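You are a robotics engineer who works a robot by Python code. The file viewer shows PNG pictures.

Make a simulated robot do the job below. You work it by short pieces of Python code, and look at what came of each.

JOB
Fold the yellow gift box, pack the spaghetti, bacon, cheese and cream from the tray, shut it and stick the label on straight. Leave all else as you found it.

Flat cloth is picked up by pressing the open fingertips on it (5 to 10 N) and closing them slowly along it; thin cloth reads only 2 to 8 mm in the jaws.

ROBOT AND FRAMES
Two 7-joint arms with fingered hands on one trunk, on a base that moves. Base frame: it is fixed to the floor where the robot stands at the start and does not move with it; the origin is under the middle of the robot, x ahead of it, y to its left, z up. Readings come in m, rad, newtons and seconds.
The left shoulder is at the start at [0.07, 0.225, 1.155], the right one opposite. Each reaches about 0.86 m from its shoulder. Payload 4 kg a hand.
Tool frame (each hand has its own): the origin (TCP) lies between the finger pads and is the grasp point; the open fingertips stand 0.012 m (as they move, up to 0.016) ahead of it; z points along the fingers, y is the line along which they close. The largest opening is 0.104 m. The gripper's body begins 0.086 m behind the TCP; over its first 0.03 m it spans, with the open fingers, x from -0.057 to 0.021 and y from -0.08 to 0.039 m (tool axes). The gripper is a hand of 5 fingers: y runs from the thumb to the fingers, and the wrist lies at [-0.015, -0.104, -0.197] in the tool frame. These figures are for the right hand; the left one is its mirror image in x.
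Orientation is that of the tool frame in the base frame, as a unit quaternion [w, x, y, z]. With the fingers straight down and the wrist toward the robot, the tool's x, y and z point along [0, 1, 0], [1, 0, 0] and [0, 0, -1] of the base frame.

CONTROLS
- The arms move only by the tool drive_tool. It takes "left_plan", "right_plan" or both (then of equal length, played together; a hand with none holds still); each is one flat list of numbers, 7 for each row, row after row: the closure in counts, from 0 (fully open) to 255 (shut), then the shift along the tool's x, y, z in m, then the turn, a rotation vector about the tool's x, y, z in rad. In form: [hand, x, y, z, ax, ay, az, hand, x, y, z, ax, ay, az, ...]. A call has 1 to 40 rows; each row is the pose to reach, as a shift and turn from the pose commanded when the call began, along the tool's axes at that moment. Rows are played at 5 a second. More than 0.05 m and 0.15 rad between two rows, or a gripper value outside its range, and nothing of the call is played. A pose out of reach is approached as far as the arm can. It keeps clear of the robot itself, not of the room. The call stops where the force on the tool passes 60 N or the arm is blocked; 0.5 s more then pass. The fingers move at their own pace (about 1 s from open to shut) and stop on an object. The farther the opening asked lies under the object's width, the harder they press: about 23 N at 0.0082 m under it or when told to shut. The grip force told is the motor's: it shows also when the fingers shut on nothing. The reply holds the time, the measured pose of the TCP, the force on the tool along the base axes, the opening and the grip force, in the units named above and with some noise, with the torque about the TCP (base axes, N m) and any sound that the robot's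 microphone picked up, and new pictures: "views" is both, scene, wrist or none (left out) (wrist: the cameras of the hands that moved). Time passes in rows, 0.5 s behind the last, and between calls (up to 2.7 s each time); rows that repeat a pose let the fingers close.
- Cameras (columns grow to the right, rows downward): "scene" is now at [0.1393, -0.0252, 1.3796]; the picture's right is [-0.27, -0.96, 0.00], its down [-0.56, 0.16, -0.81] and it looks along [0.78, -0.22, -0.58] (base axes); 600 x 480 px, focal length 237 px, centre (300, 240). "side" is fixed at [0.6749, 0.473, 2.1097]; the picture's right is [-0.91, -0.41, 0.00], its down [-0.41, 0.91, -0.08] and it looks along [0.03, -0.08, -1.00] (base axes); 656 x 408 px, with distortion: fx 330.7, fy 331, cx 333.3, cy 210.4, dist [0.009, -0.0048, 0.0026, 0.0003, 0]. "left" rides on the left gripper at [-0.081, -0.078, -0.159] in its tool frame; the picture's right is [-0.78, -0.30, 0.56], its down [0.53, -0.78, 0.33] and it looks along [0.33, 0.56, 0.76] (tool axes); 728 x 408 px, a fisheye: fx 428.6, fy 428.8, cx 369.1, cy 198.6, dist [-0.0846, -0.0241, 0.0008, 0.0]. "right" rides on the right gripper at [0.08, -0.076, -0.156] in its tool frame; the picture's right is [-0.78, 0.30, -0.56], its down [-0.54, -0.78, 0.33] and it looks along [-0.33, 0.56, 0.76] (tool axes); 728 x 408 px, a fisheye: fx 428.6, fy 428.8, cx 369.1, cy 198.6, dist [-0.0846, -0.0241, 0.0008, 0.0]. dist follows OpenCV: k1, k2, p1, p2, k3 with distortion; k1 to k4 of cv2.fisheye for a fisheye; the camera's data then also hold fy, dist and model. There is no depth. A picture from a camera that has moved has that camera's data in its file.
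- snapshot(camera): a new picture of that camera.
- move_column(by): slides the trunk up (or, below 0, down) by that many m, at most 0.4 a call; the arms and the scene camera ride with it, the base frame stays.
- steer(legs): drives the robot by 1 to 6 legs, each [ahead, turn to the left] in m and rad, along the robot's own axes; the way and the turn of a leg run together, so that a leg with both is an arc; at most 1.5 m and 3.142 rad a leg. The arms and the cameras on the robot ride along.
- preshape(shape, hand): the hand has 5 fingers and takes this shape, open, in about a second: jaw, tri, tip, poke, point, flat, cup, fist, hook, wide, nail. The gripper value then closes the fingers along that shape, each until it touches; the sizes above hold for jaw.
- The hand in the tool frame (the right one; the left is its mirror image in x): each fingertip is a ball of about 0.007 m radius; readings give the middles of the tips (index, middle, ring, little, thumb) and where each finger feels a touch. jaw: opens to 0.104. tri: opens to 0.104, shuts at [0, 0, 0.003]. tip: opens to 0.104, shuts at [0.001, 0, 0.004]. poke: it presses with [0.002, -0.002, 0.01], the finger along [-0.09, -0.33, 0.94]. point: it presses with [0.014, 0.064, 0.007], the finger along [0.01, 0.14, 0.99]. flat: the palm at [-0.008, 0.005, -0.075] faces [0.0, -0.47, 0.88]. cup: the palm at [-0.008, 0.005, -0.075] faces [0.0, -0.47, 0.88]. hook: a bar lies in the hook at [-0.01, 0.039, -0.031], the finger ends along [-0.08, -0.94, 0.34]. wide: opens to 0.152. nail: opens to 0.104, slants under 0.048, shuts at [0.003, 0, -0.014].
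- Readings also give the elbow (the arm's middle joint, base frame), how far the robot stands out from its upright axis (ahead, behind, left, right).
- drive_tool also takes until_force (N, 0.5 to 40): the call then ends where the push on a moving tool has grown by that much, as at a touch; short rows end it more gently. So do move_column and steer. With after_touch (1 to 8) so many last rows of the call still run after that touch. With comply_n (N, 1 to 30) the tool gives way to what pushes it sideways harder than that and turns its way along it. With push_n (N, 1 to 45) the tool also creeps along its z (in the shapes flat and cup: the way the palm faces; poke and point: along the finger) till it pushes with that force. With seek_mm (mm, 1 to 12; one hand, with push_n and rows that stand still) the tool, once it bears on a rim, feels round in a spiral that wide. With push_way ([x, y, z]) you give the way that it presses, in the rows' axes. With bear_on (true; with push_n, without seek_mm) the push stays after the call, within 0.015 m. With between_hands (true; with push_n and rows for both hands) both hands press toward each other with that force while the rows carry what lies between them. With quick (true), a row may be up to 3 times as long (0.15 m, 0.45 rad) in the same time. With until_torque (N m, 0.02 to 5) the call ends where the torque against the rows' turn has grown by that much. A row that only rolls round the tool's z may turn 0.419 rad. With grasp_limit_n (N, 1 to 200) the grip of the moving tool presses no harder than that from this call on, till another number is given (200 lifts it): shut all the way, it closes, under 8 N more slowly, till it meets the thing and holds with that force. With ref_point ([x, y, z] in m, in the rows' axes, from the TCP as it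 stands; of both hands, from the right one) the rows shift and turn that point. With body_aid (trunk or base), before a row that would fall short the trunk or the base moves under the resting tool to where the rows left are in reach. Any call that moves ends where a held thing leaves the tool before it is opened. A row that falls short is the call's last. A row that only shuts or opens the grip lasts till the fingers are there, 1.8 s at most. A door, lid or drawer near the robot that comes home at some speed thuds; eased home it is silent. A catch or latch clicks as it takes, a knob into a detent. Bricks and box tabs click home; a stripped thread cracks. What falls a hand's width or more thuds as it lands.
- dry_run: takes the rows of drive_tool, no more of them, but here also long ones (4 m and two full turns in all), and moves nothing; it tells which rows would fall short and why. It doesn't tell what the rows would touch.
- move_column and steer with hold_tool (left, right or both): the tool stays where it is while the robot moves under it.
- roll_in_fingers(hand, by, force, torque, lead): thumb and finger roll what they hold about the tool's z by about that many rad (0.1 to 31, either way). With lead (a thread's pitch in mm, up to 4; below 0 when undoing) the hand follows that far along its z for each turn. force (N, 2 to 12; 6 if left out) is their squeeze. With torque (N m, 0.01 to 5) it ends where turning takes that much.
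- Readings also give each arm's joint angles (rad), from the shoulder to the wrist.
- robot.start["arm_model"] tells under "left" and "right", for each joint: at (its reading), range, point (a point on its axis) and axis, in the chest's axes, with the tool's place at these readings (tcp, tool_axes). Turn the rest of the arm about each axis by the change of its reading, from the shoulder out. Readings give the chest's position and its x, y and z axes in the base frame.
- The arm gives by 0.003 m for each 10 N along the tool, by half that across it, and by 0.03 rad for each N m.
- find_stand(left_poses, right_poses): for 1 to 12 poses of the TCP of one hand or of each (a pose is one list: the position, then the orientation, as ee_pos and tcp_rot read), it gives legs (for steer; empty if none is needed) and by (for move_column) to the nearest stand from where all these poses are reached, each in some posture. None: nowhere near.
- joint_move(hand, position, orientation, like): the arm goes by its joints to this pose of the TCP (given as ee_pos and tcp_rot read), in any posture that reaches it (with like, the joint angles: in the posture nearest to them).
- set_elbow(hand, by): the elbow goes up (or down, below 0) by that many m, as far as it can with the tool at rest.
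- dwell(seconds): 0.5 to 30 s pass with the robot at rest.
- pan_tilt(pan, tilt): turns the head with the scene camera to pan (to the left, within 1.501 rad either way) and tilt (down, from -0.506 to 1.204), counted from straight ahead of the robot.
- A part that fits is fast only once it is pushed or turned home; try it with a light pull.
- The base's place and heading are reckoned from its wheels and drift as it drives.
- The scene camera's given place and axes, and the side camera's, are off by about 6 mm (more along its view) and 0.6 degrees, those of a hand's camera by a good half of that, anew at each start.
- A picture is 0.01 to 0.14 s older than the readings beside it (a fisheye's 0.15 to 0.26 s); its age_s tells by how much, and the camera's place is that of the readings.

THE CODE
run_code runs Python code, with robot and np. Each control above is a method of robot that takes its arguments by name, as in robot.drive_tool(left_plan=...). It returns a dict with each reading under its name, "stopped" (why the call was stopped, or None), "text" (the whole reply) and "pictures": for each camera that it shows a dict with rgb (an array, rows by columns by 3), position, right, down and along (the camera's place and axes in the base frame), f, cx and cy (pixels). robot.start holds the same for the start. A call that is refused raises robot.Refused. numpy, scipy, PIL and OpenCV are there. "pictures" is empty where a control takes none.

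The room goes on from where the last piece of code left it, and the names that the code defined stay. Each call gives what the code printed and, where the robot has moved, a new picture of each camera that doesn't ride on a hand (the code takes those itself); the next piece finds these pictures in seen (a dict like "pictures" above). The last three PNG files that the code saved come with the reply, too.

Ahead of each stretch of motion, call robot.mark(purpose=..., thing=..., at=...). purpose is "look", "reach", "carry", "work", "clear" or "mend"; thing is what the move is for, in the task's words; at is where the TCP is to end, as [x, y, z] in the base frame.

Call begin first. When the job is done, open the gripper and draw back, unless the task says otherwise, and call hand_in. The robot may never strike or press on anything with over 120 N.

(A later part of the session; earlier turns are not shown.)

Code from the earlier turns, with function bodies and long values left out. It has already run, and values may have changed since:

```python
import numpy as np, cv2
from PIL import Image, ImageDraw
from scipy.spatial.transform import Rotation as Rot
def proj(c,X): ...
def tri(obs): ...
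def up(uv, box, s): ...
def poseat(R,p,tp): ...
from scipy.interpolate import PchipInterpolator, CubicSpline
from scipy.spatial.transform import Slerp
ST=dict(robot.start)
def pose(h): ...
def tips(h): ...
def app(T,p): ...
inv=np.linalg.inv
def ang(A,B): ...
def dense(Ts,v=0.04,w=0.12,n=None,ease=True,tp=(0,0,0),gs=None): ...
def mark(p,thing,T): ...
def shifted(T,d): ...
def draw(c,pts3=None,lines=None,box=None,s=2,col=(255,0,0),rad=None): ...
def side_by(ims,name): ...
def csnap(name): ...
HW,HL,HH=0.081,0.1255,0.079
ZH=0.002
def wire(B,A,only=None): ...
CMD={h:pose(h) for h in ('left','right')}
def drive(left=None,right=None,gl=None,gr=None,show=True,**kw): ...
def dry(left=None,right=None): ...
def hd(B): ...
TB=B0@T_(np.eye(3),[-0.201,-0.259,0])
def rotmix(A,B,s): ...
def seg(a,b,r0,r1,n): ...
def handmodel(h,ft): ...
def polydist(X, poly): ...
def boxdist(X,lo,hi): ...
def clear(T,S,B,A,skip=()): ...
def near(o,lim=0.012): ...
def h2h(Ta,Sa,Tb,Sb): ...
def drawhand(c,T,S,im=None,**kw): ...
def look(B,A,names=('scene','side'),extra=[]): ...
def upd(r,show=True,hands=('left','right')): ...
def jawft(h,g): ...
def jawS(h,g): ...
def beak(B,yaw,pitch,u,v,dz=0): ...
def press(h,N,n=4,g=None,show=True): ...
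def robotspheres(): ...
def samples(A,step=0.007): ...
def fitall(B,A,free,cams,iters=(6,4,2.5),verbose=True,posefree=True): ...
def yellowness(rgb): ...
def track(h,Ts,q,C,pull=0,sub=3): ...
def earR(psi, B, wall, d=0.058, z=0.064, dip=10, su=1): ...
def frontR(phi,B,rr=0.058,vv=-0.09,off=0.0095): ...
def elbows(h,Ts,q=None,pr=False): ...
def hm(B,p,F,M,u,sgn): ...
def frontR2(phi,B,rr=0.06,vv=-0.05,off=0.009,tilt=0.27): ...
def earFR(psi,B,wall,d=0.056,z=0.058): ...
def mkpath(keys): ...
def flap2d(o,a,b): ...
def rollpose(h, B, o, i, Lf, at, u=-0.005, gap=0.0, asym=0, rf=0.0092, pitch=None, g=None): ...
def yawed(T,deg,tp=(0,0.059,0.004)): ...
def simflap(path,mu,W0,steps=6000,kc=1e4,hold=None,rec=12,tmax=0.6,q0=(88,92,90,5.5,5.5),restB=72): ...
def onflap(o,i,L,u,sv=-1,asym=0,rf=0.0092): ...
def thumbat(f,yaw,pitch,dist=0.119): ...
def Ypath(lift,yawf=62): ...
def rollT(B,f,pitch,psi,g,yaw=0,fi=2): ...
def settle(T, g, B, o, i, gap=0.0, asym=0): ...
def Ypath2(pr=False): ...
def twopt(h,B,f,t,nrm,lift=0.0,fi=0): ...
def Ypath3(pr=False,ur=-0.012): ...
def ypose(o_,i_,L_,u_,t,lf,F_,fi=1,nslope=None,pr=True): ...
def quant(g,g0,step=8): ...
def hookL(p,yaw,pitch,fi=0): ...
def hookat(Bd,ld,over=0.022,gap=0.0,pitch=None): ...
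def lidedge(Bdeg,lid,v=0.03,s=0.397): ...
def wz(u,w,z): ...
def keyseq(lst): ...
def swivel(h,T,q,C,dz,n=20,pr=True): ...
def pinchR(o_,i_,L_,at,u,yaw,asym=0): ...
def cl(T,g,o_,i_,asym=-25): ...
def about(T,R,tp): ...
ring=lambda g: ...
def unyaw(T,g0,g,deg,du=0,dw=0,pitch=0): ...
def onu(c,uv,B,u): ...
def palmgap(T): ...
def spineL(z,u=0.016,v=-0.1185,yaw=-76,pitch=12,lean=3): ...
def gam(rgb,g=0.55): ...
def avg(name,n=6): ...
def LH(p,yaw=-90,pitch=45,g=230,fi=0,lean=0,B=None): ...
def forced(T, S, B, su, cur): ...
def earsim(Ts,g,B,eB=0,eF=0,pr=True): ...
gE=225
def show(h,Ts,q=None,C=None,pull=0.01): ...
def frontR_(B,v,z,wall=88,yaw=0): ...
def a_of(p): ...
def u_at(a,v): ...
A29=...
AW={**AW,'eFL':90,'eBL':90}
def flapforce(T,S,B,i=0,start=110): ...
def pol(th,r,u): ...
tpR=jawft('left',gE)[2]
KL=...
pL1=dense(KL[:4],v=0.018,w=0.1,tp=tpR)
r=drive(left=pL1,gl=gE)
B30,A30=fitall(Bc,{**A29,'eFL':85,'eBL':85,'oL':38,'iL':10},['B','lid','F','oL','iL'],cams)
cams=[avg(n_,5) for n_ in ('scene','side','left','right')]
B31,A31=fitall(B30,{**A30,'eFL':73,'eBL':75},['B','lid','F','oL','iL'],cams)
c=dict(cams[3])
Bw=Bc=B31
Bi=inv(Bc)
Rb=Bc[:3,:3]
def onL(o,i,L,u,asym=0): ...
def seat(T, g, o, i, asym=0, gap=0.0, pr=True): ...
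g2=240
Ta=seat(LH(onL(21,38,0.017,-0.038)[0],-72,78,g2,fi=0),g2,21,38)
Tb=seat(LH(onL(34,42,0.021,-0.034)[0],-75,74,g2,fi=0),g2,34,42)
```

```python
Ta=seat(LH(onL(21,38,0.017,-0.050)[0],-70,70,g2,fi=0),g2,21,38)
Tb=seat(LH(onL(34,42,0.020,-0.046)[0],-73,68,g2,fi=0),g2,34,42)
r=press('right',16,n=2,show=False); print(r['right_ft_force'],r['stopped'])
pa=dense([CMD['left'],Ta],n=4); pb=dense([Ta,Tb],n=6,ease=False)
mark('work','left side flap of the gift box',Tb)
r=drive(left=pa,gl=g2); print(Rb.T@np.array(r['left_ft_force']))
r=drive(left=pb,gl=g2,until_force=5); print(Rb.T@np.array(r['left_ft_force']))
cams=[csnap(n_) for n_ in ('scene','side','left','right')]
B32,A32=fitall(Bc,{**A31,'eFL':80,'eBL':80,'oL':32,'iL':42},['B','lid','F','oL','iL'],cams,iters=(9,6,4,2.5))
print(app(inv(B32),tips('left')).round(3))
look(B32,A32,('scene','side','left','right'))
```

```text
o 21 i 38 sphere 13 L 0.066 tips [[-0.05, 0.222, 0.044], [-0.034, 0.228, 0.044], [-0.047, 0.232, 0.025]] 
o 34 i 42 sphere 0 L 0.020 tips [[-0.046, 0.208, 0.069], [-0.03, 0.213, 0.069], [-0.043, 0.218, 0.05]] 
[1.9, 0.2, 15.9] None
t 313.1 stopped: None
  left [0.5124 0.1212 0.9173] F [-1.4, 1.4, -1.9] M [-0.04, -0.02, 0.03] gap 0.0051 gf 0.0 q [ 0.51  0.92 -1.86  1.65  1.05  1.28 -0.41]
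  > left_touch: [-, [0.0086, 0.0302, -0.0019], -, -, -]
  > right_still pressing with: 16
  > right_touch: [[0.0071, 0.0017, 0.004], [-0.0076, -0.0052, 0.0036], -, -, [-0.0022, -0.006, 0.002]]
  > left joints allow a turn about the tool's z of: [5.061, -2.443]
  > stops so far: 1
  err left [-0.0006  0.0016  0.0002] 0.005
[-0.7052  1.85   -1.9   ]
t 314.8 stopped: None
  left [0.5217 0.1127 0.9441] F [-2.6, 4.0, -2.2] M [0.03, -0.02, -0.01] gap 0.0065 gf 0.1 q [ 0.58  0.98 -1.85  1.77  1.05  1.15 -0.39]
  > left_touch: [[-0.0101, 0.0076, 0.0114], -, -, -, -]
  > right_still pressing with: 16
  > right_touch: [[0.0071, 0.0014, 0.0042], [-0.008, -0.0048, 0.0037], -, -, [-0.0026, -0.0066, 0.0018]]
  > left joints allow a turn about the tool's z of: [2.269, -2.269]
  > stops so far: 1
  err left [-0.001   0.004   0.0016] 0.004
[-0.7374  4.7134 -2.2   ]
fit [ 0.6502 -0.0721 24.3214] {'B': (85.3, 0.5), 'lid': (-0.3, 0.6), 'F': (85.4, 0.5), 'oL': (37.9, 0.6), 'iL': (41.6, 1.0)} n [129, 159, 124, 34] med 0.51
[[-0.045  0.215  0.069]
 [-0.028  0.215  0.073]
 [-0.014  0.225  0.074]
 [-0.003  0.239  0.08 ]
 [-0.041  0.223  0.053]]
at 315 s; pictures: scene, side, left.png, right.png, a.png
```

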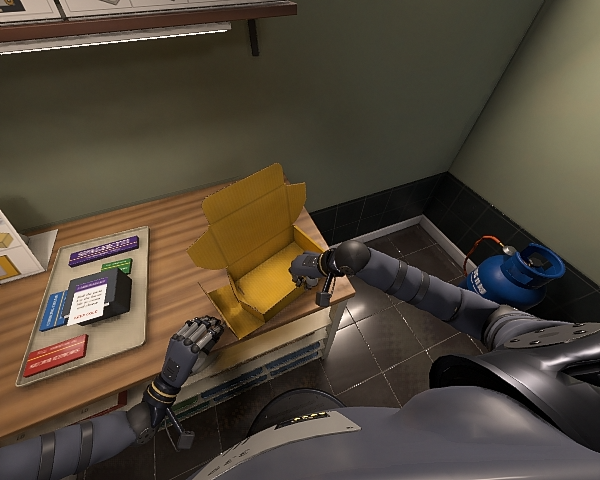

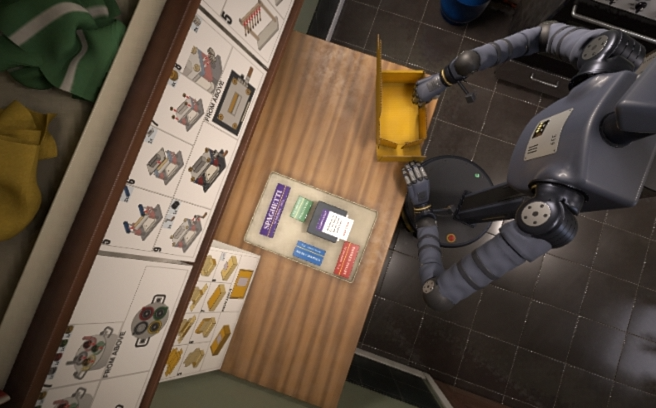

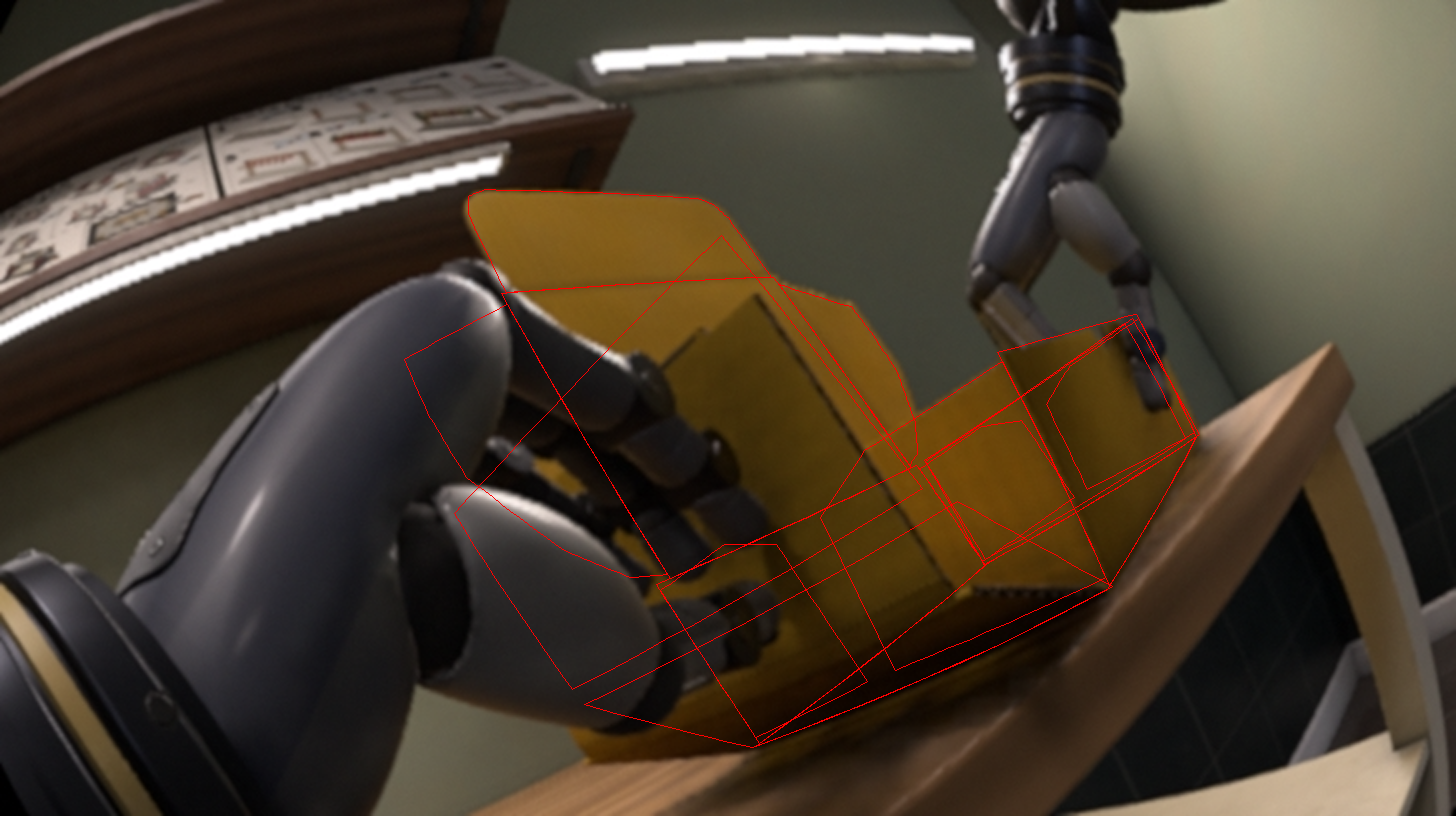

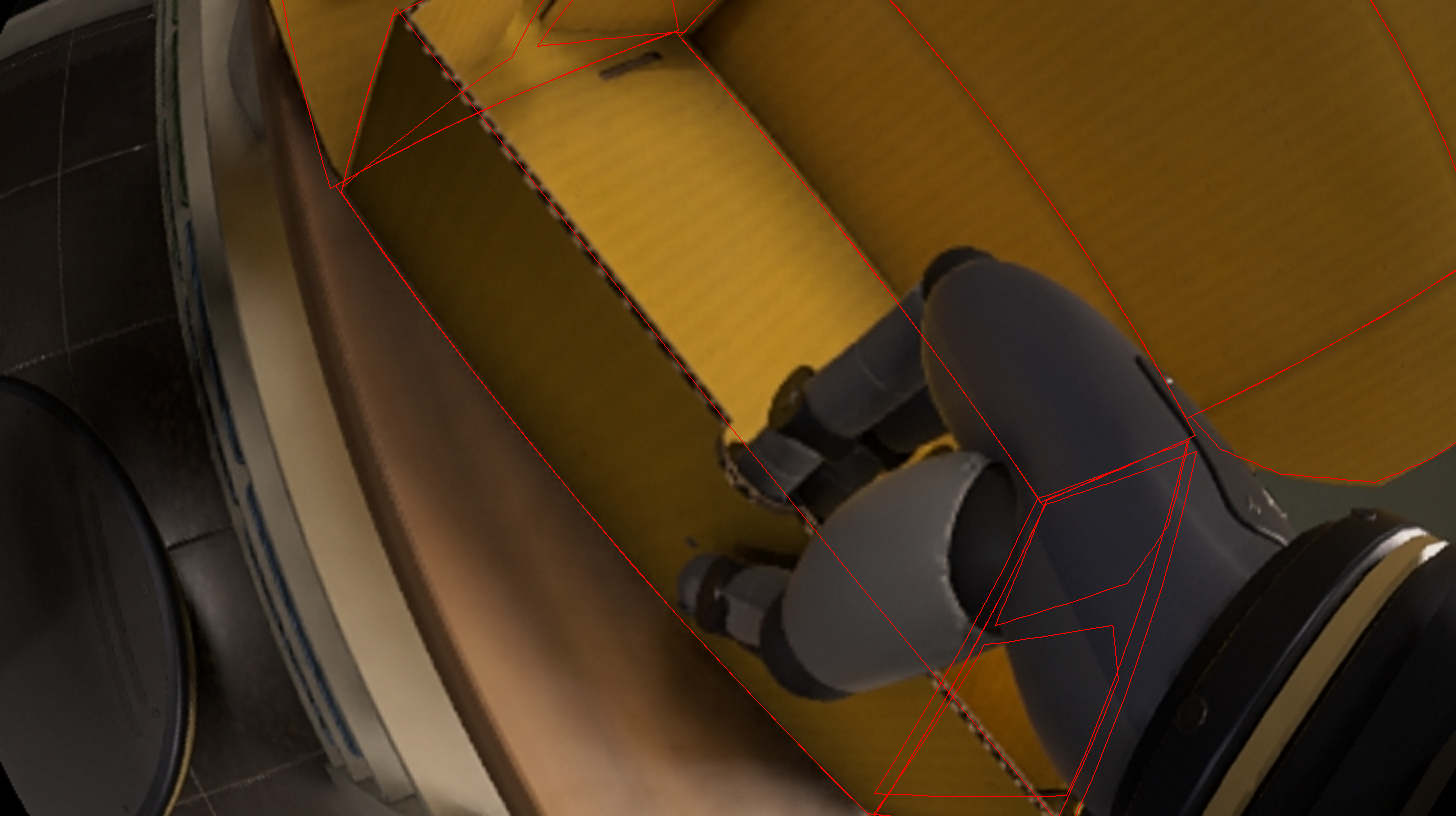

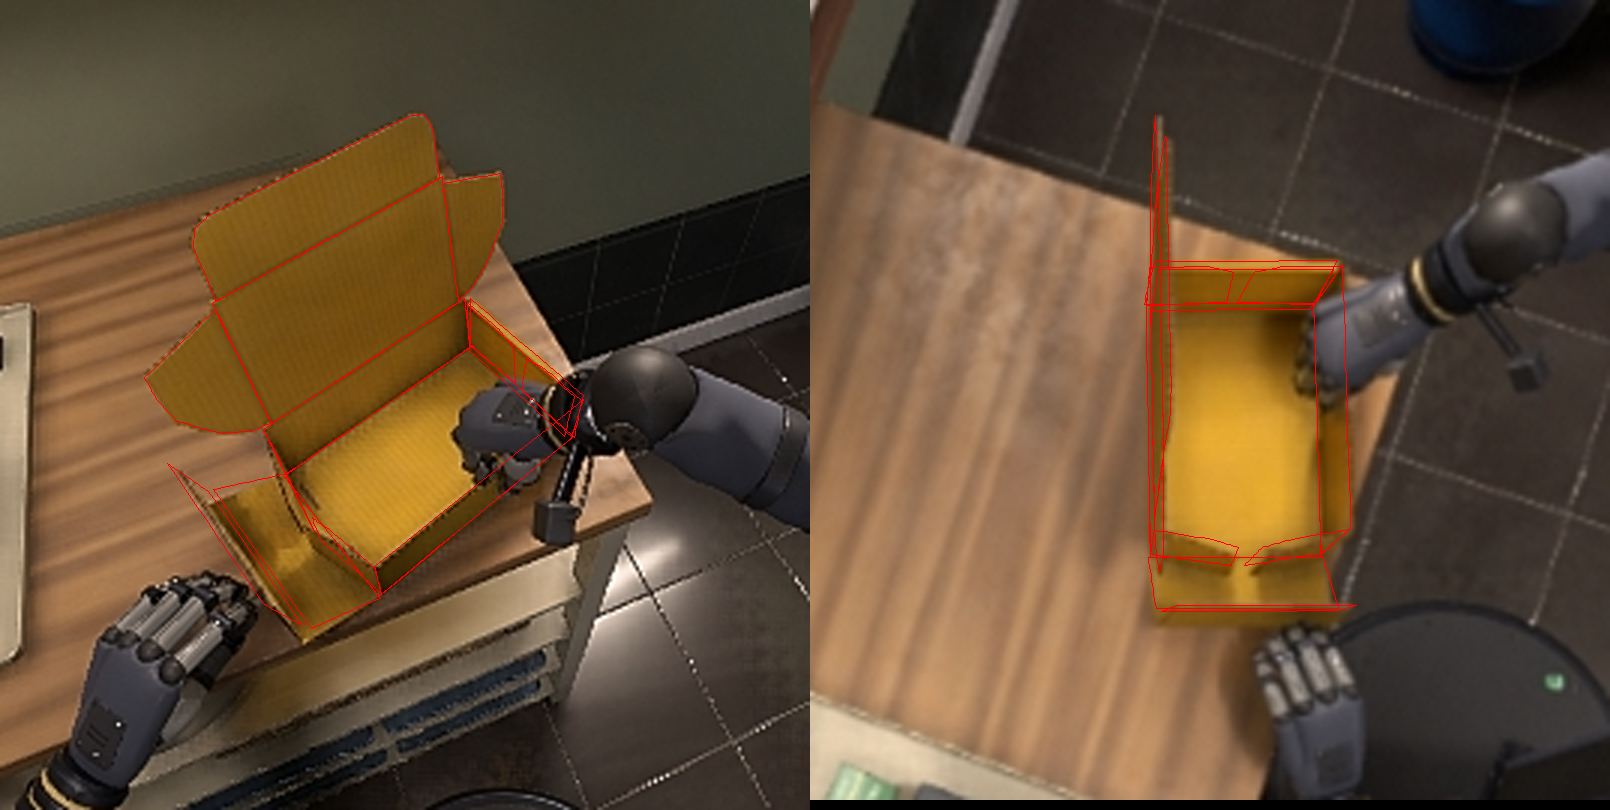

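```python
cams=[avg(n_,4) for n_ in ('scene','side','left','right')]
B32,A32=fitall(Bc,{**A31,'eFL':73,'eBL':74,'oL':24,'iL':64},['B','lid','F','oL','iL'],cams,iters=(6,4,2.5))
draw(cams[1],lines=wire(B32,A32,only=['eBL','eFL','oL','iL']),box=(370,125,435,175),s=14).save('e.png')
c=dict(cams[2]); c['rgb']=gam(c['rgb'],0.6)
side_by([draw(c,box=(340,130,580,390),s=3),draw(c,lines=wire(B32,A32,only=['eBL','eFL','oL','F','iL','floor']),box=(340,130,580,390),s=3)],'l.png')
c=dict(cams[3]); c['rgb']=gam(c['rgb'],0.6)
side_by([draw(c,box=(180,0,360,70),s=5),draw(c,lines=wire(B32,A32,only=['eBL','eFL','oL','F']),box=(180,0,360,70),s=5)],'r.png')
```

```text
fit [ 0.6506 -0.0717 24.1702] {'B': (86.0, 0.5), 'lid': (-1.2, 0.7), 'F': (85.3, 0.5), 'oL': (25.1, 0.6), 'iL': (66.0, 0.9)} n [129, 161, 121, 38] med 0.55
at 315 s; pictures: e.png, l.png, r.png
```

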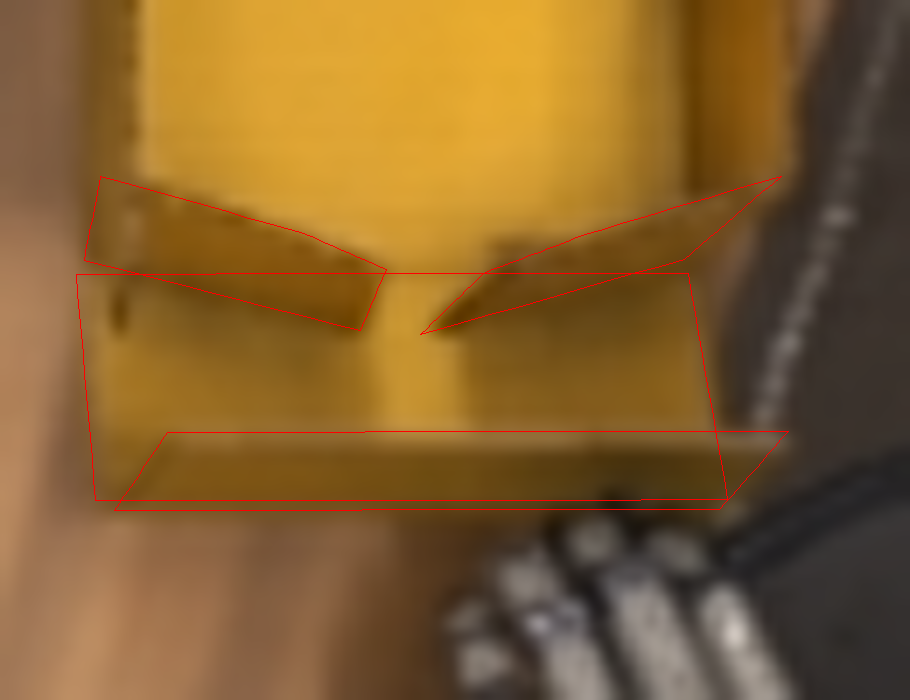

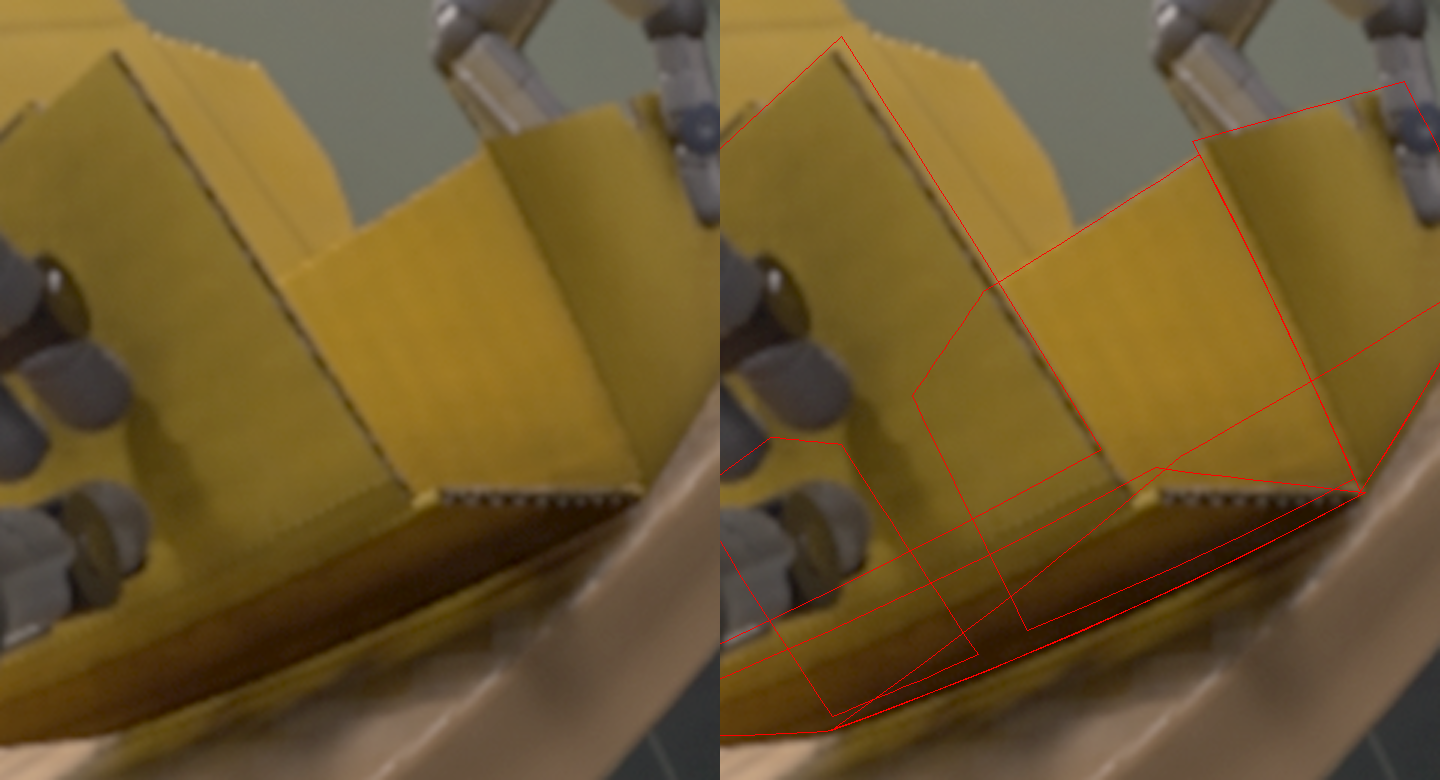

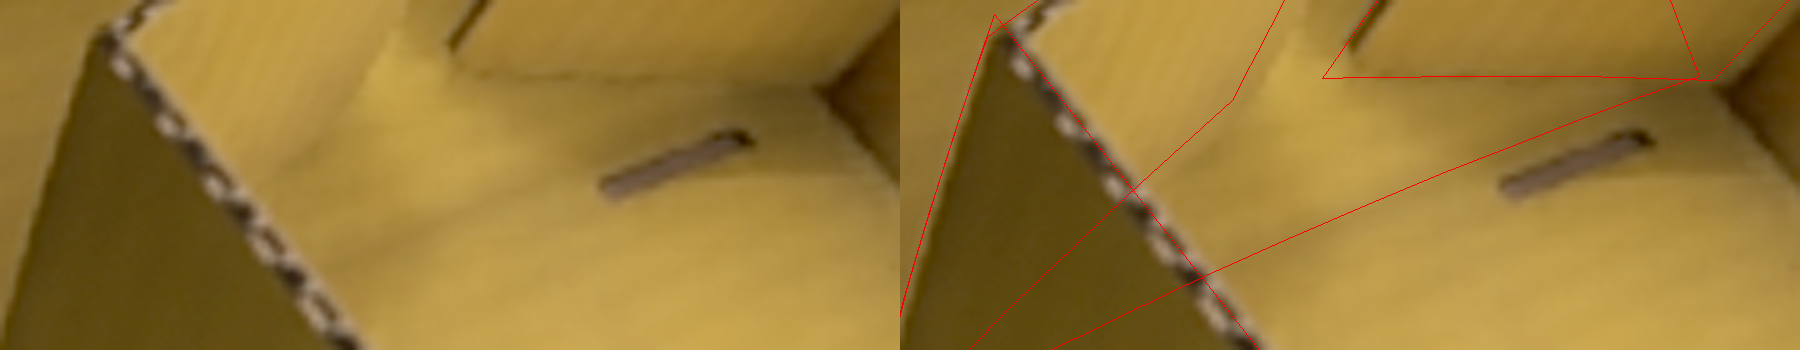

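```python
Bw=Bc=B32; Bi=inv(Bc); Rb=Bc[:3,:3]; Tt=inv(TB)@Bc
print(app(Bi,tips('left')).round(4)); print((pose('left')[:3,3]-CMD['left'][:3,3]).round(4))
# flap corner points from the left camera, on the plane of the flap's front edge
bx=(340,130,580,390)
for k,p,u in [('outer top',(440,495),-0.0825),('spine inner',(412,497),-0.078),('inner top',(113,52),-0.0755),('base',(643,495),-0.0825)]:
    print(k,onu(cams[2],up(p,bx,3),Bc,u).round(4))
def LT(p,yaw,pitch,g): return LH(p,yaw,pitch,g,fi=4)
KS=[(LT([-0.036,0.219,0.056],-76,78,180),180),(LT([-0.028,0.217,0.058],-81,80,70),70),(LT([-0.02,0.217,0.058],-86,62,20),20),(LT([-0.014,0.217,0.057],-90,42,40),40),(LT([-0.012,0.216,0.056],-90,23,118),118),(LT([-0.012,0.215,0.056],-90,9,155),155),(LT([-0.012,0.209,0.055],-90,4,152),152)]
AF={**AW,'B':85.5,'F':85.3,'eFL':72.5,'eBL':74,'oL':21,'iL':62}
TRh=pose('right'); SRh=handmodel('right',ST['right_fingertips'])
for T,g in KS:
    top=app(Bc,onL(21,62,0.0775,0)[0]-onL(21,62,0.0775,0)[1]*0.0092)
    print(g,app(Bi@T,jawft('left',g))[[0,2,4]].round(3).tolist(),'top in tool',app(inv(T),top).round(3)[1:],near(clear(T,jawS('left',g),Bc,AF),0.012),'h2h %.2f'%h2h(T,jawS('left',g),TRh,SRh))
q=show('left',[k[0] for k in KS])
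```

```text
[[-0.0459  0.2143  0.0688]
 [-0.0292  0.2152  0.0731]
 [-0.0147  0.2245  0.0737]
 [-0.0042  0.2391  0.0803]
 [-0.0421  0.2225  0.0532]]
[-0.001   0.004   0.0016]
outer top [-0.0825  0.1982  0.0314]
spine inner [-0.078   0.1978  0.0331]
inner top [-0.0755  0.2027  0.114 ]
base [-0.0825  0.1259  0.0018]
180 [[-0.039, 0.207, 0.1], [-0.008, 0.219, 0.102], [-0.036, 0.219, 0.056]] top in tool [0.036 0.009] iL:-9(9) h2h 0.19
70 [[-0.031, 0.2, 0.147], [0.002, 0.208, 0.148], [-0.028, 0.217, 0.058]] top in tool [0.01  0.004] iL:2(36) h2h 0.18
20 [[-0.022, 0.164, 0.155], [0.011, 0.168, 0.158], [-0.02, 0.217, 0.058]] top in tool [-0.005 -0.018] iL:2(36) h2h 0.15
40 [[-0.02, 0.14, 0.125], [0.014, 0.141, 0.128], [-0.014, 0.217, 0.057]] top in tool [-0.011 -0.035] iL:2(36) h2h 0.13
118 [[-0.018, 0.15, 0.083], [0.016, 0.151, 0.086], [-0.012, 0.216, 0.056]] top in tool [-0.011 -0.045] iL:2(36) eFL:5(0) eBL:10(18) h2h 0.14
155 [[-0.018, 0.16, 0.064], [0.015, 0.159, 0.067], [-0.012, 0.215, 0.056]] top in tool [-0.017 -0.05 ] iL:1(36) eFL:5(1) eBL:7(18) h2h 0.13
152 [[-0.018, 0.152, 0.058], [0.015, 0.151, 0.062], [-0.012, 0.209, 0.055]] top in tool [-0.029 -0.052] iL:-9(41) eFL:-4(1) eBL:-3(19) h2h 0.12
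[0.527 0.114 0.961] [ 0.56  0.92 -1.8   1.65  0.92  1.31 -0.26] e0.000 m0.70 elb [0.34 0.48 1.14] wr [0.41 0.29 0.9 ]
[0.538 0.113 0.984] [ 0.61  0.95 -1.77  1.66  0.84  1.28 -0.14] e0.000 m0.72 elb [0.35 0.48 1.15] wr [0.43 0.3  0.92]
[0.555 0.097 0.989] [ 0.77  1.07 -1.77  1.87  0.85  0.83 -0.05] e0.000 m0.64 elb [0.35 0.51 1.19] wr [0.46 0.3  0.99]
[0.564 0.088 0.975] [ 0.95  1.1  -1.79  2.    0.83  0.35  0.08] e0.000 m0.52 elb [0.36 0.51 1.22] wr [0.49 0.29 1.05]
[0.564 0.093 0.956] [ 1.04  1.07 -1.76  2.08  0.89 -0.11  0.1 ] e0.000 m0.43 elb [0.38 0.51 1.23] wr [0.51 0.26 1.1 ]
[0.563 0.095 0.947] [ 1.09  0.99 -1.71  2.11  0.94 -0.47  0.15] e0.000 m0.41 elb [0.4  0.49 1.23] wr [0.52 0.22 1.13]
[0.566 0.088 0.944] [ 1.1   0.92 -1.68  2.09  0.95 -0.6   0.17] e0.000 m0.43 elb [0.42 0.48 1.22] wr [0.53 0.2  1.13]
at 315 s; pictures: none, as the robot has not moved
```

```python
CMD['left']=shifted(CMD['left'],[-0.0005,0.002,0.001])
def gpath(h,keys,T0,g0,fi,dg=30,v=0.02,w=0.1):
    # interpolate with one fingertip as the reference, so that it follows a straight line while the grip changes
    ks=[(T0,g0)]+keys; P=np.array([app(T,jawft(h,g)[fi]) for T,g in ks]); G=np.array([g for T,g in ks],float)
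    d=[max(np.linalg.norm(P[i+1]-P[i])/v,ang(ks[i][0],ks[i+1][0])/w,abs(G[i+1]-G[i])/dg,0.3) for i in range(len(ks)-1)]
    s=np.r_[0,np.cumsum(d)]; n=int(np.ceil(s[-1]))+1; wts=np.ones(n)
    if n>=3: wts[0]=0.55; wts[-1]=0.45
    ss=np.minimum(np.cumsum(wts)/wts.sum()*s[-1],s[-1]); Rs=Slerp(s,Rot.from_matrix([T[:3,:3] for T,g in ks]))(ss).as_matrix()
    gq=quant(list(PchipInterpolator(s,G)(ss)),g0); Pp=PchipInterpolator(s,P)(ss)
    return [poseat(R,p,jawft(h,g)[fi]) for R,p,g in zip(Rs,Pp,gq)],gq
ps,gq=gpath('left',KS[:5],CMD['left'],g2,4,dg=36); print(len(ps),gq)
for T,g in zip(ps,gq): print(g,app(Bi@T,jawft('left',g))[[1,4]].round(3).tolist(),near(clear(T,jawS('left',g),Bc,AF),0.008))
rr=dry(left=ps)
if 'every row' in rr['text']:
    mark('mend','left ears of the gift box',ps[-1])
    r=drive(left=ps,gl=gq); print(Rb.T@np.array(r['left_ft_force']))
    cams=[csnap(n_) for n_ in ('scene','side','left','right')]
    print(app(Bi,tips('left')).round(3))
    look(Bc,AF,('scene','side','left','right'))
```

```text
17 [223, 192, 159, 121, 86, 63, 43, 27, 27, 27, 27, 27, 41, 55, 77, 105, 118]
223 [[-0.027, 0.213, 0.079], [-0.041, 0.219, 0.053]] iL:-8(0)
192 [[-0.024, 0.211, 0.095], [-0.037, 0.219, 0.055]] iL:-8(9)
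159 [[-0.021, 0.209, 0.109], [-0.034, 0.219, 0.057]] iL:-6(9)
121 [[-0.018, 0.206, 0.125], [-0.032, 0.218, 0.057]] iL:3(36)
86 [[-0.016, 0.203, 0.14], [-0.029, 0.217, 0.058]] iL:3(36)
63 [[-0.013, 0.198, 0.149], [-0.027, 0.217, 0.058]] iL:2(36)
43 [[-0.01, 0.187, 0.155], [-0.025, 0.217, 0.058]] iL:2(36)
27 [[-0.008, 0.176, 0.157], [-0.022, 0.217, 0.058]] iL:2(36)
27 [[-0.006, 0.167, 0.153], [-0.02, 0.217, 0.058]] iL:2(36)
27 [[-0.004, 0.158, 0.148], [-0.018, 0.217, 0.058]] iL:2(36)
27 [[-0.003, 0.15, 0.142], [-0.017, 0.217, 0.058]] iL:3(36)
27 [[-0.003, 0.142, 0.135], [-0.015, 0.217, 0.057]] iL:3(36)
41 [[-0.003, 0.139, 0.123], [-0.014, 0.217, 0.057]] iL:2(36)
55 [[-0.002, 0.138, 0.112], [-0.013, 0.217, 0.057]] iL:2(36)
77 [[-0.002, 0.14, 0.1], [-0.013, 0.216, 0.056]] iL:2(36)
105 [[-0.001, 0.147, 0.087], [-0.012, 0.216, 0.056]] iL:2(36)
118 [[-0.001, 0.15, 0.082], [-0.012, 0.216, 0.056]] iL:2(36) eFL:5(0)
dry: every row is in reach
left fingertips at the last pose, as now bent (base frame): [[0.563, 0.079, 0.957], [0.578, 0.087, 0.957], [0.594, 0.094, 0.96], [0.605, 0.103, 0.973], [0.56, 0.1, 0.949]]
t 319.3 stopped: None
  left [0.5641 0.0937 0.9573] F [-0.4, 0.8, -0.2] M [0.0, -0.03, 0.03] gap 0.0784 gf 9.1 q [ 0.92  1.08 -1.61  2.09  1.08 -0.17 -0.11]
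  > left_touch: [-, -, -, -, [-0.0001, -0.0339, 0.0042]]
  > right_still pressing with: 16
  > right_touch: [[0.0068, 0.0012, 0.0038], [-0.0091, -0.0049, 0.0031], -, -, [-0.0022, -0.006, 0.0015]]
  > left joints allow a turn about the tool's z of: [0.0, -2.443]
  > stops so far: 1
  err left [0.0003 0.0011 0.0008] 0.006
[-0.0374  0.8936 -0.2   ]
[[-0.017  0.145  0.088]
 [ 0.     0.145  0.089]
 [ 0.016  0.149  0.092]
 [ 0.03   0.154  0.102]
 [-0.012  0.222  0.056]]
at 320 s; pictures: scene, side, left.png, right.png, a.png
```

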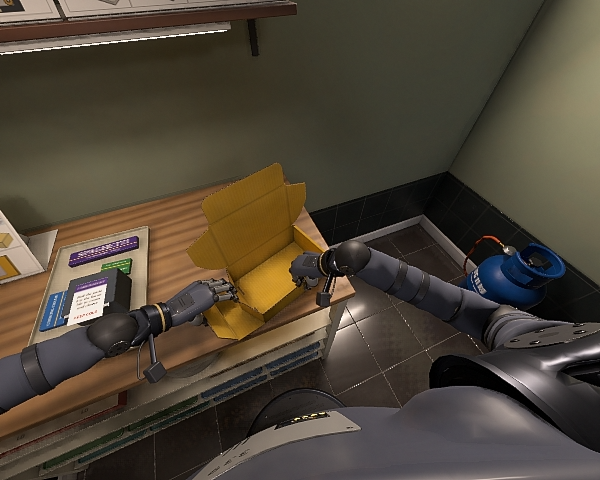

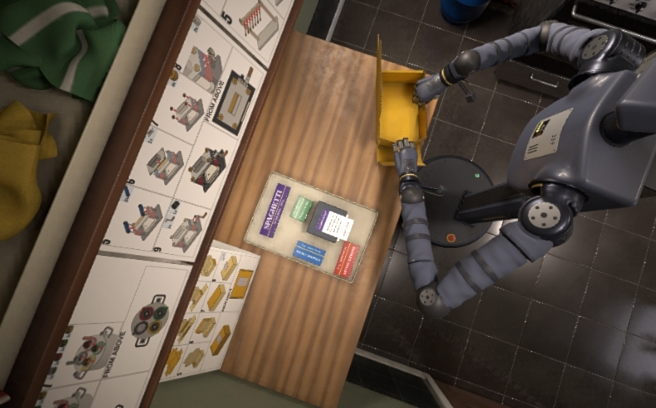

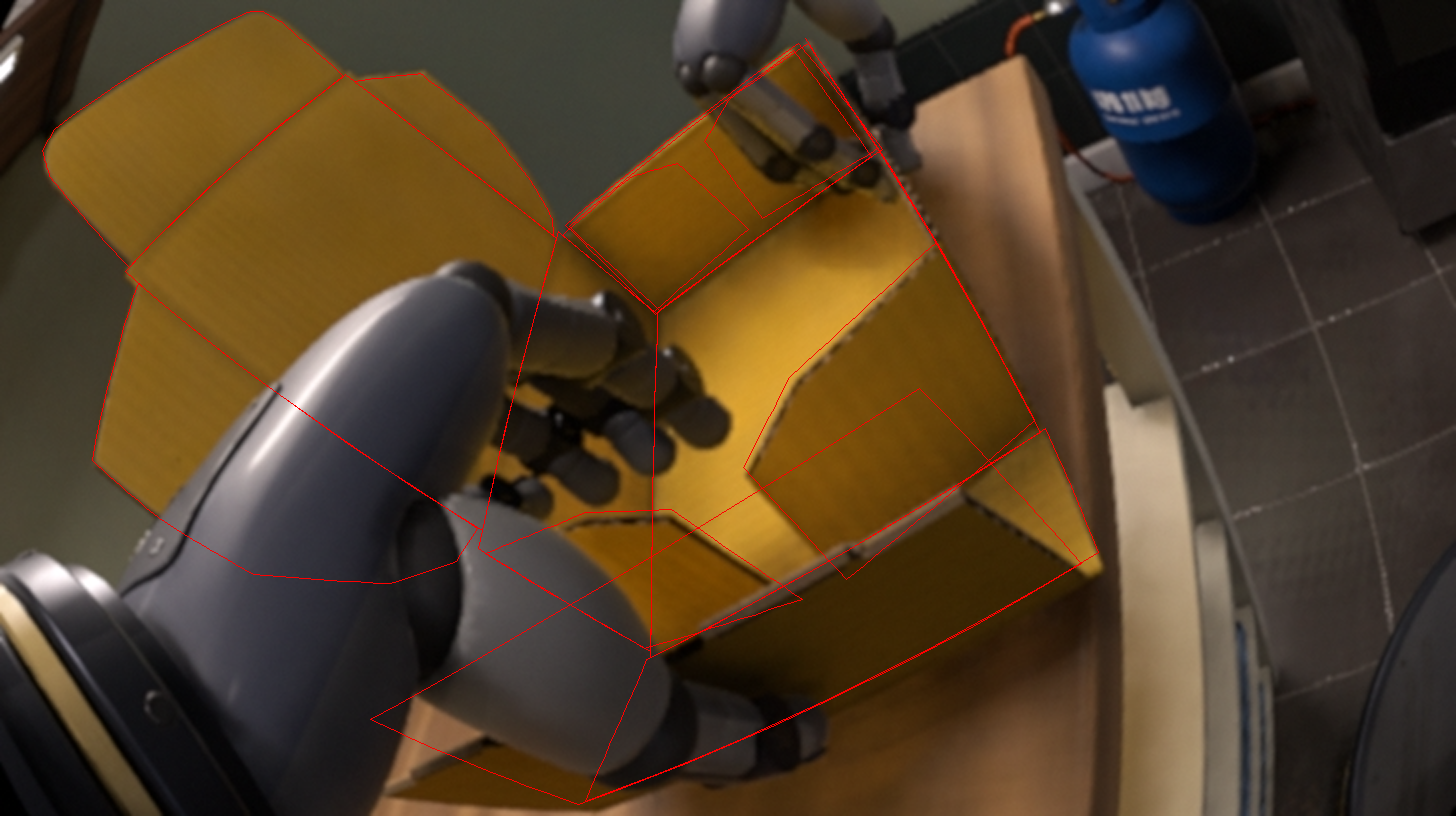

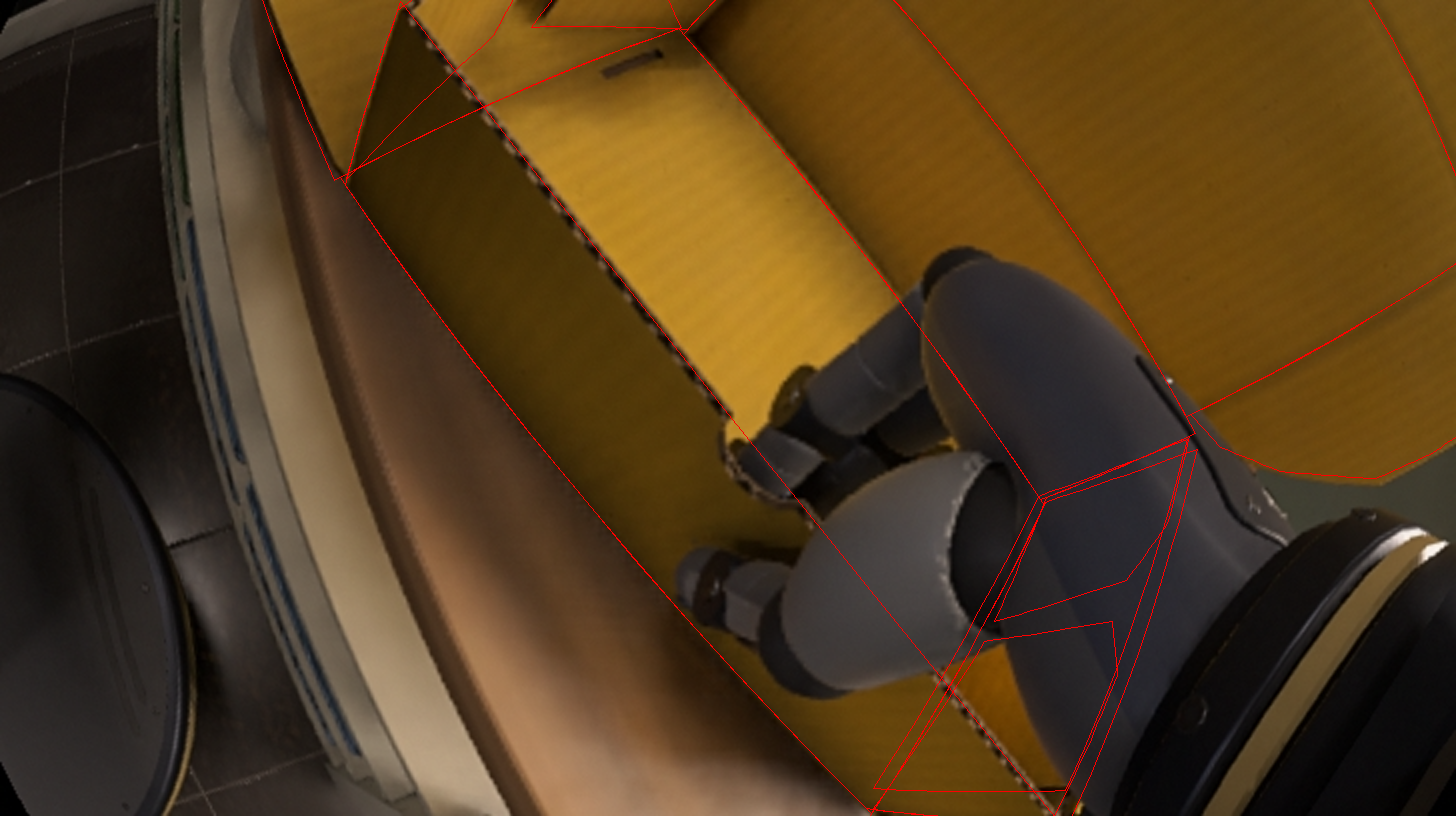

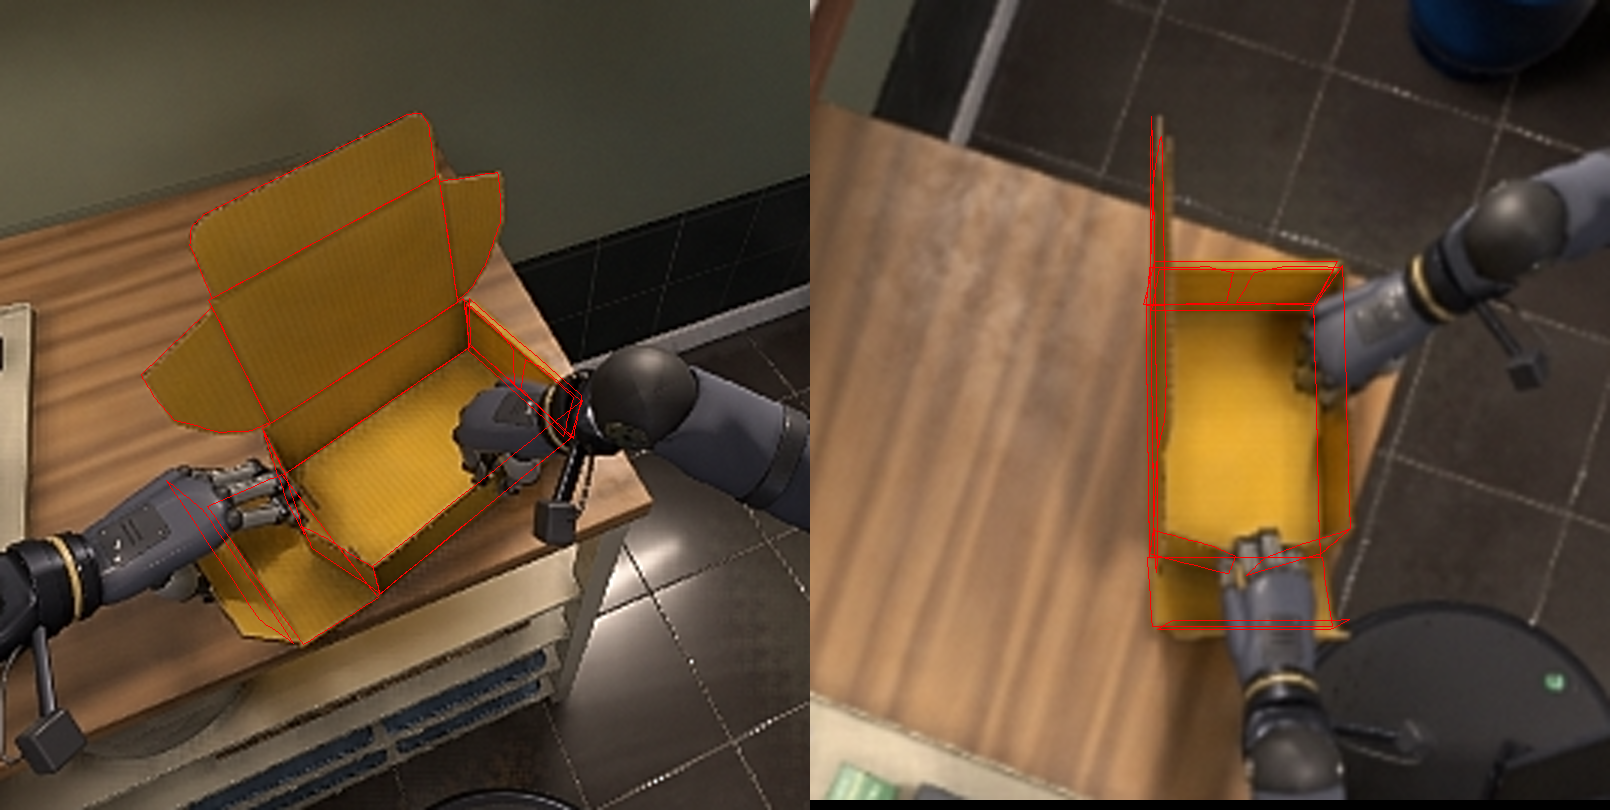

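```python
print(np.array(ST['left_fingertips'])); print(jawft('left',118))
rs=robot.snapshot(camera='left'); print([k for k in rs.keys()]); print(rs['text'][:600])
cl_=csnap('left')
for k,p,u in [('outer top',(1098,570),-0.0825),('spine inner',(1085,577),-0.078),('inner top',(960,488),-0.0755)]:
    print(k,onu(cl_,up(p,(0,0),2),Bc,u).round(4))
X,e=tri([(cl_,up((960,488),(0,0),2)),(cams[0],None or proj(cams[0],app(Bc,onu(cl_,up((960,488),(0,0),2),Bc,-0.0755))))]); 
B33,A33=fitall(Bc,{**AF,'oL':20,'iL':45},['oL','iL'],cams,posefree=False)
```

```text
[[-0.006   0.0421  0.0051]
 [ 0.0112  0.0427  0.0043]
 [ 0.0273  0.041   0.0004]
 [ 0.0415  0.0396 -0.011 ]
 [-0.0009 -0.0413  0.0049]]
[[-0.006   0.0349  0.0074]
 [ 0.011   0.0349  0.008 ]
 [ 0.0275  0.0359  0.004 ]
 [ 0.0425  0.0353 -0.0118]
 [-0.     -0.0359  0.0064]]
['stopped', 'text', 'taken', 'pictures']
taken
outer top [-0.0825  0.2123  0.044 ]
spine inner [-0.078   0.2038  0.0323]
inner top [-0.0755  0.2324  0.1073]
fit [ 0.6509 -0.0717 24.1285] {'oL': (24.6, 0.6), 'iL': (44.2, 1.0)} n [114, 182, 250, 32] med 0.64
at 320 s; pictures: none, as the robot has not moved
```

```python
pts=lambda g:[app(pose('left'),p)[None].repeat(2,0)+[[0,0,0],[0,0,0.0005]] for p in jawft('left',g)]
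a=draw(cams[2],box=(220,120,480,408),s=3); b=draw(cl_,box=(220,120,480,408),s=3)
for im in (a,b):
    d=ImageDraw.Draw(im)
    for P_,col in ((app(pose('left'),jawft('left',118)),'red'),(tips('left'),'lime')):
        for u_,v_ in (proj(cl_,P_)-[220,120]+0.5)*3: d.ellipse([u_-3,v_-3,u_+3,v_+3],fill=col)
side_by([a,b],'l.png')
```

```text
at 320 s; pictures: l.png
```

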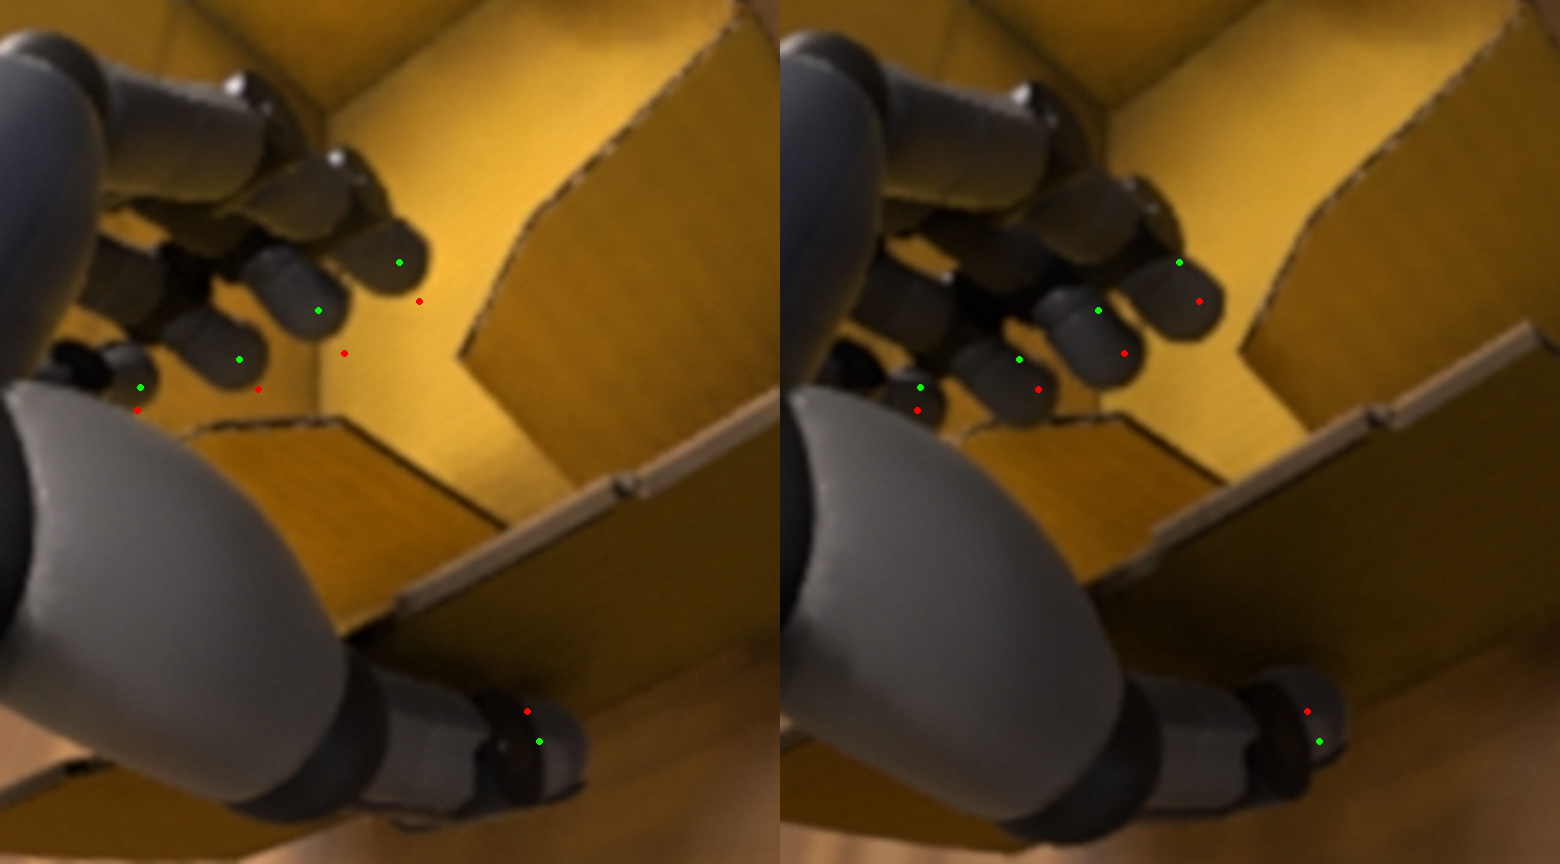

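```python
g3=118
def LM(p,yaw,pitch,g): return LH(p,yaw,pitch,g,fi=1)
Ka=LM([-0.001,0.163,0.075],-90,15,g3); Kb=LM([-0.001,0.163,0.059],-90,9,g3); Kc=LM([-0.001,0.147,0.057],-90,8,g3); Kd=LM([-0.001,0.139,0.061],-90,8,g3)
ps=dense([CMD['left'],Ka,Kb,Kc,Kd],v=0.008,w=0.07,tp=jawft('left',g3)[1]); print(len(ps))
for T in ps: print(app(Bi@T,jawft('left',g3))[[1,4]].round(3).tolist(),near(clear(T,jawS('left',g3),Bc,{**AF,'iL':56}),0.008))
mark('mend','left ears of the gift box',ps[-1])
r=drive(left=ps,gl=g3); print(Rb.T@np.array(r['left_ft_force']))
cams=[csnap(n_) for n_ in ('scene','side','left','right')]
print(app(Bi,tips('left')).round(3))
look(Bc,{**AF,'oL':35,'iL':52,'eFL':86,'eBL':86},('scene','side','left','right'))
```

```text
10
[[-0.001, 0.154, 0.081], [-0.012, 0.22, 0.057]] iL:3(36) eFL:7(0)
[[-0.001, 0.16, 0.079], [-0.012, 0.228, 0.058]] 
[[-0.001, 0.163, 0.075], [-0.012, 0.232, 0.058]] 
[[-0.001, 0.163, 0.068], [-0.012, 0.233, 0.054]] 
[[-0.001, 0.163, 0.06], [-0.012, 0.233, 0.049]] 
[[-0.001, 0.161, 0.058], [-0.012, 0.231, 0.049]] iL:5(41) eFL:6(1) eBL:8(19)
[[-0.001, 0.153, 0.057], [-0.012, 0.223, 0.048]] iL:-3(41) eFL:-2(1) eBL:-0(19)
[[-0.001, 0.145, 0.057], [-0.012, 0.215, 0.049]] iL:-11(41) eFL:-9(1) eBL:-7(18)
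[[-0.001, 0.141, 0.06], [-0.012, 0.211, 0.051]] iL:-13(41) eBL:-7(18) eFL:-6(0)
[[-0.001, 0.139, 0.061], [-0.012, 0.209, 0.053]] iL:-11(41) eBL:-5(18) eFL:-4(0)
t 322.9 stopped: None
  left [0.5671 0.0839 0.9445] F [-3.4, 3.1, 2.6] M [0.08, 0.09, 0.03] gap 0.0564 gf 6.5 q [ 0.94  0.94 -1.52  2.09  0.95 -0.58  0.09]
  > left_touch: [-, -, -, -, [-0.0001, -0.0338, 0.0028]]
  > right_still pressing with: 16
  > right_touch: [[0.0085, 0.0022, 0.0052], [-0.0089, -0.0045, 0.0027], -, -, [-0.0011, -0.0047, 0.0027]]
  > left joints allow a turn about the tool's z of: [3.665, -2.094]
  > stops so far: 1
  err left [-0.001   0.0011 -0.    ] 0.011
[-1.8326  4.2204  2.6   ]
[[-0.018  0.144  0.065]
 [-0.001  0.142  0.065]
 [ 0.016  0.145  0.068]
 [ 0.031  0.146  0.08 ]
 [-0.012  0.216  0.055]]
at 324 s; pictures: scene, side, left.png, right.png, a.png
```

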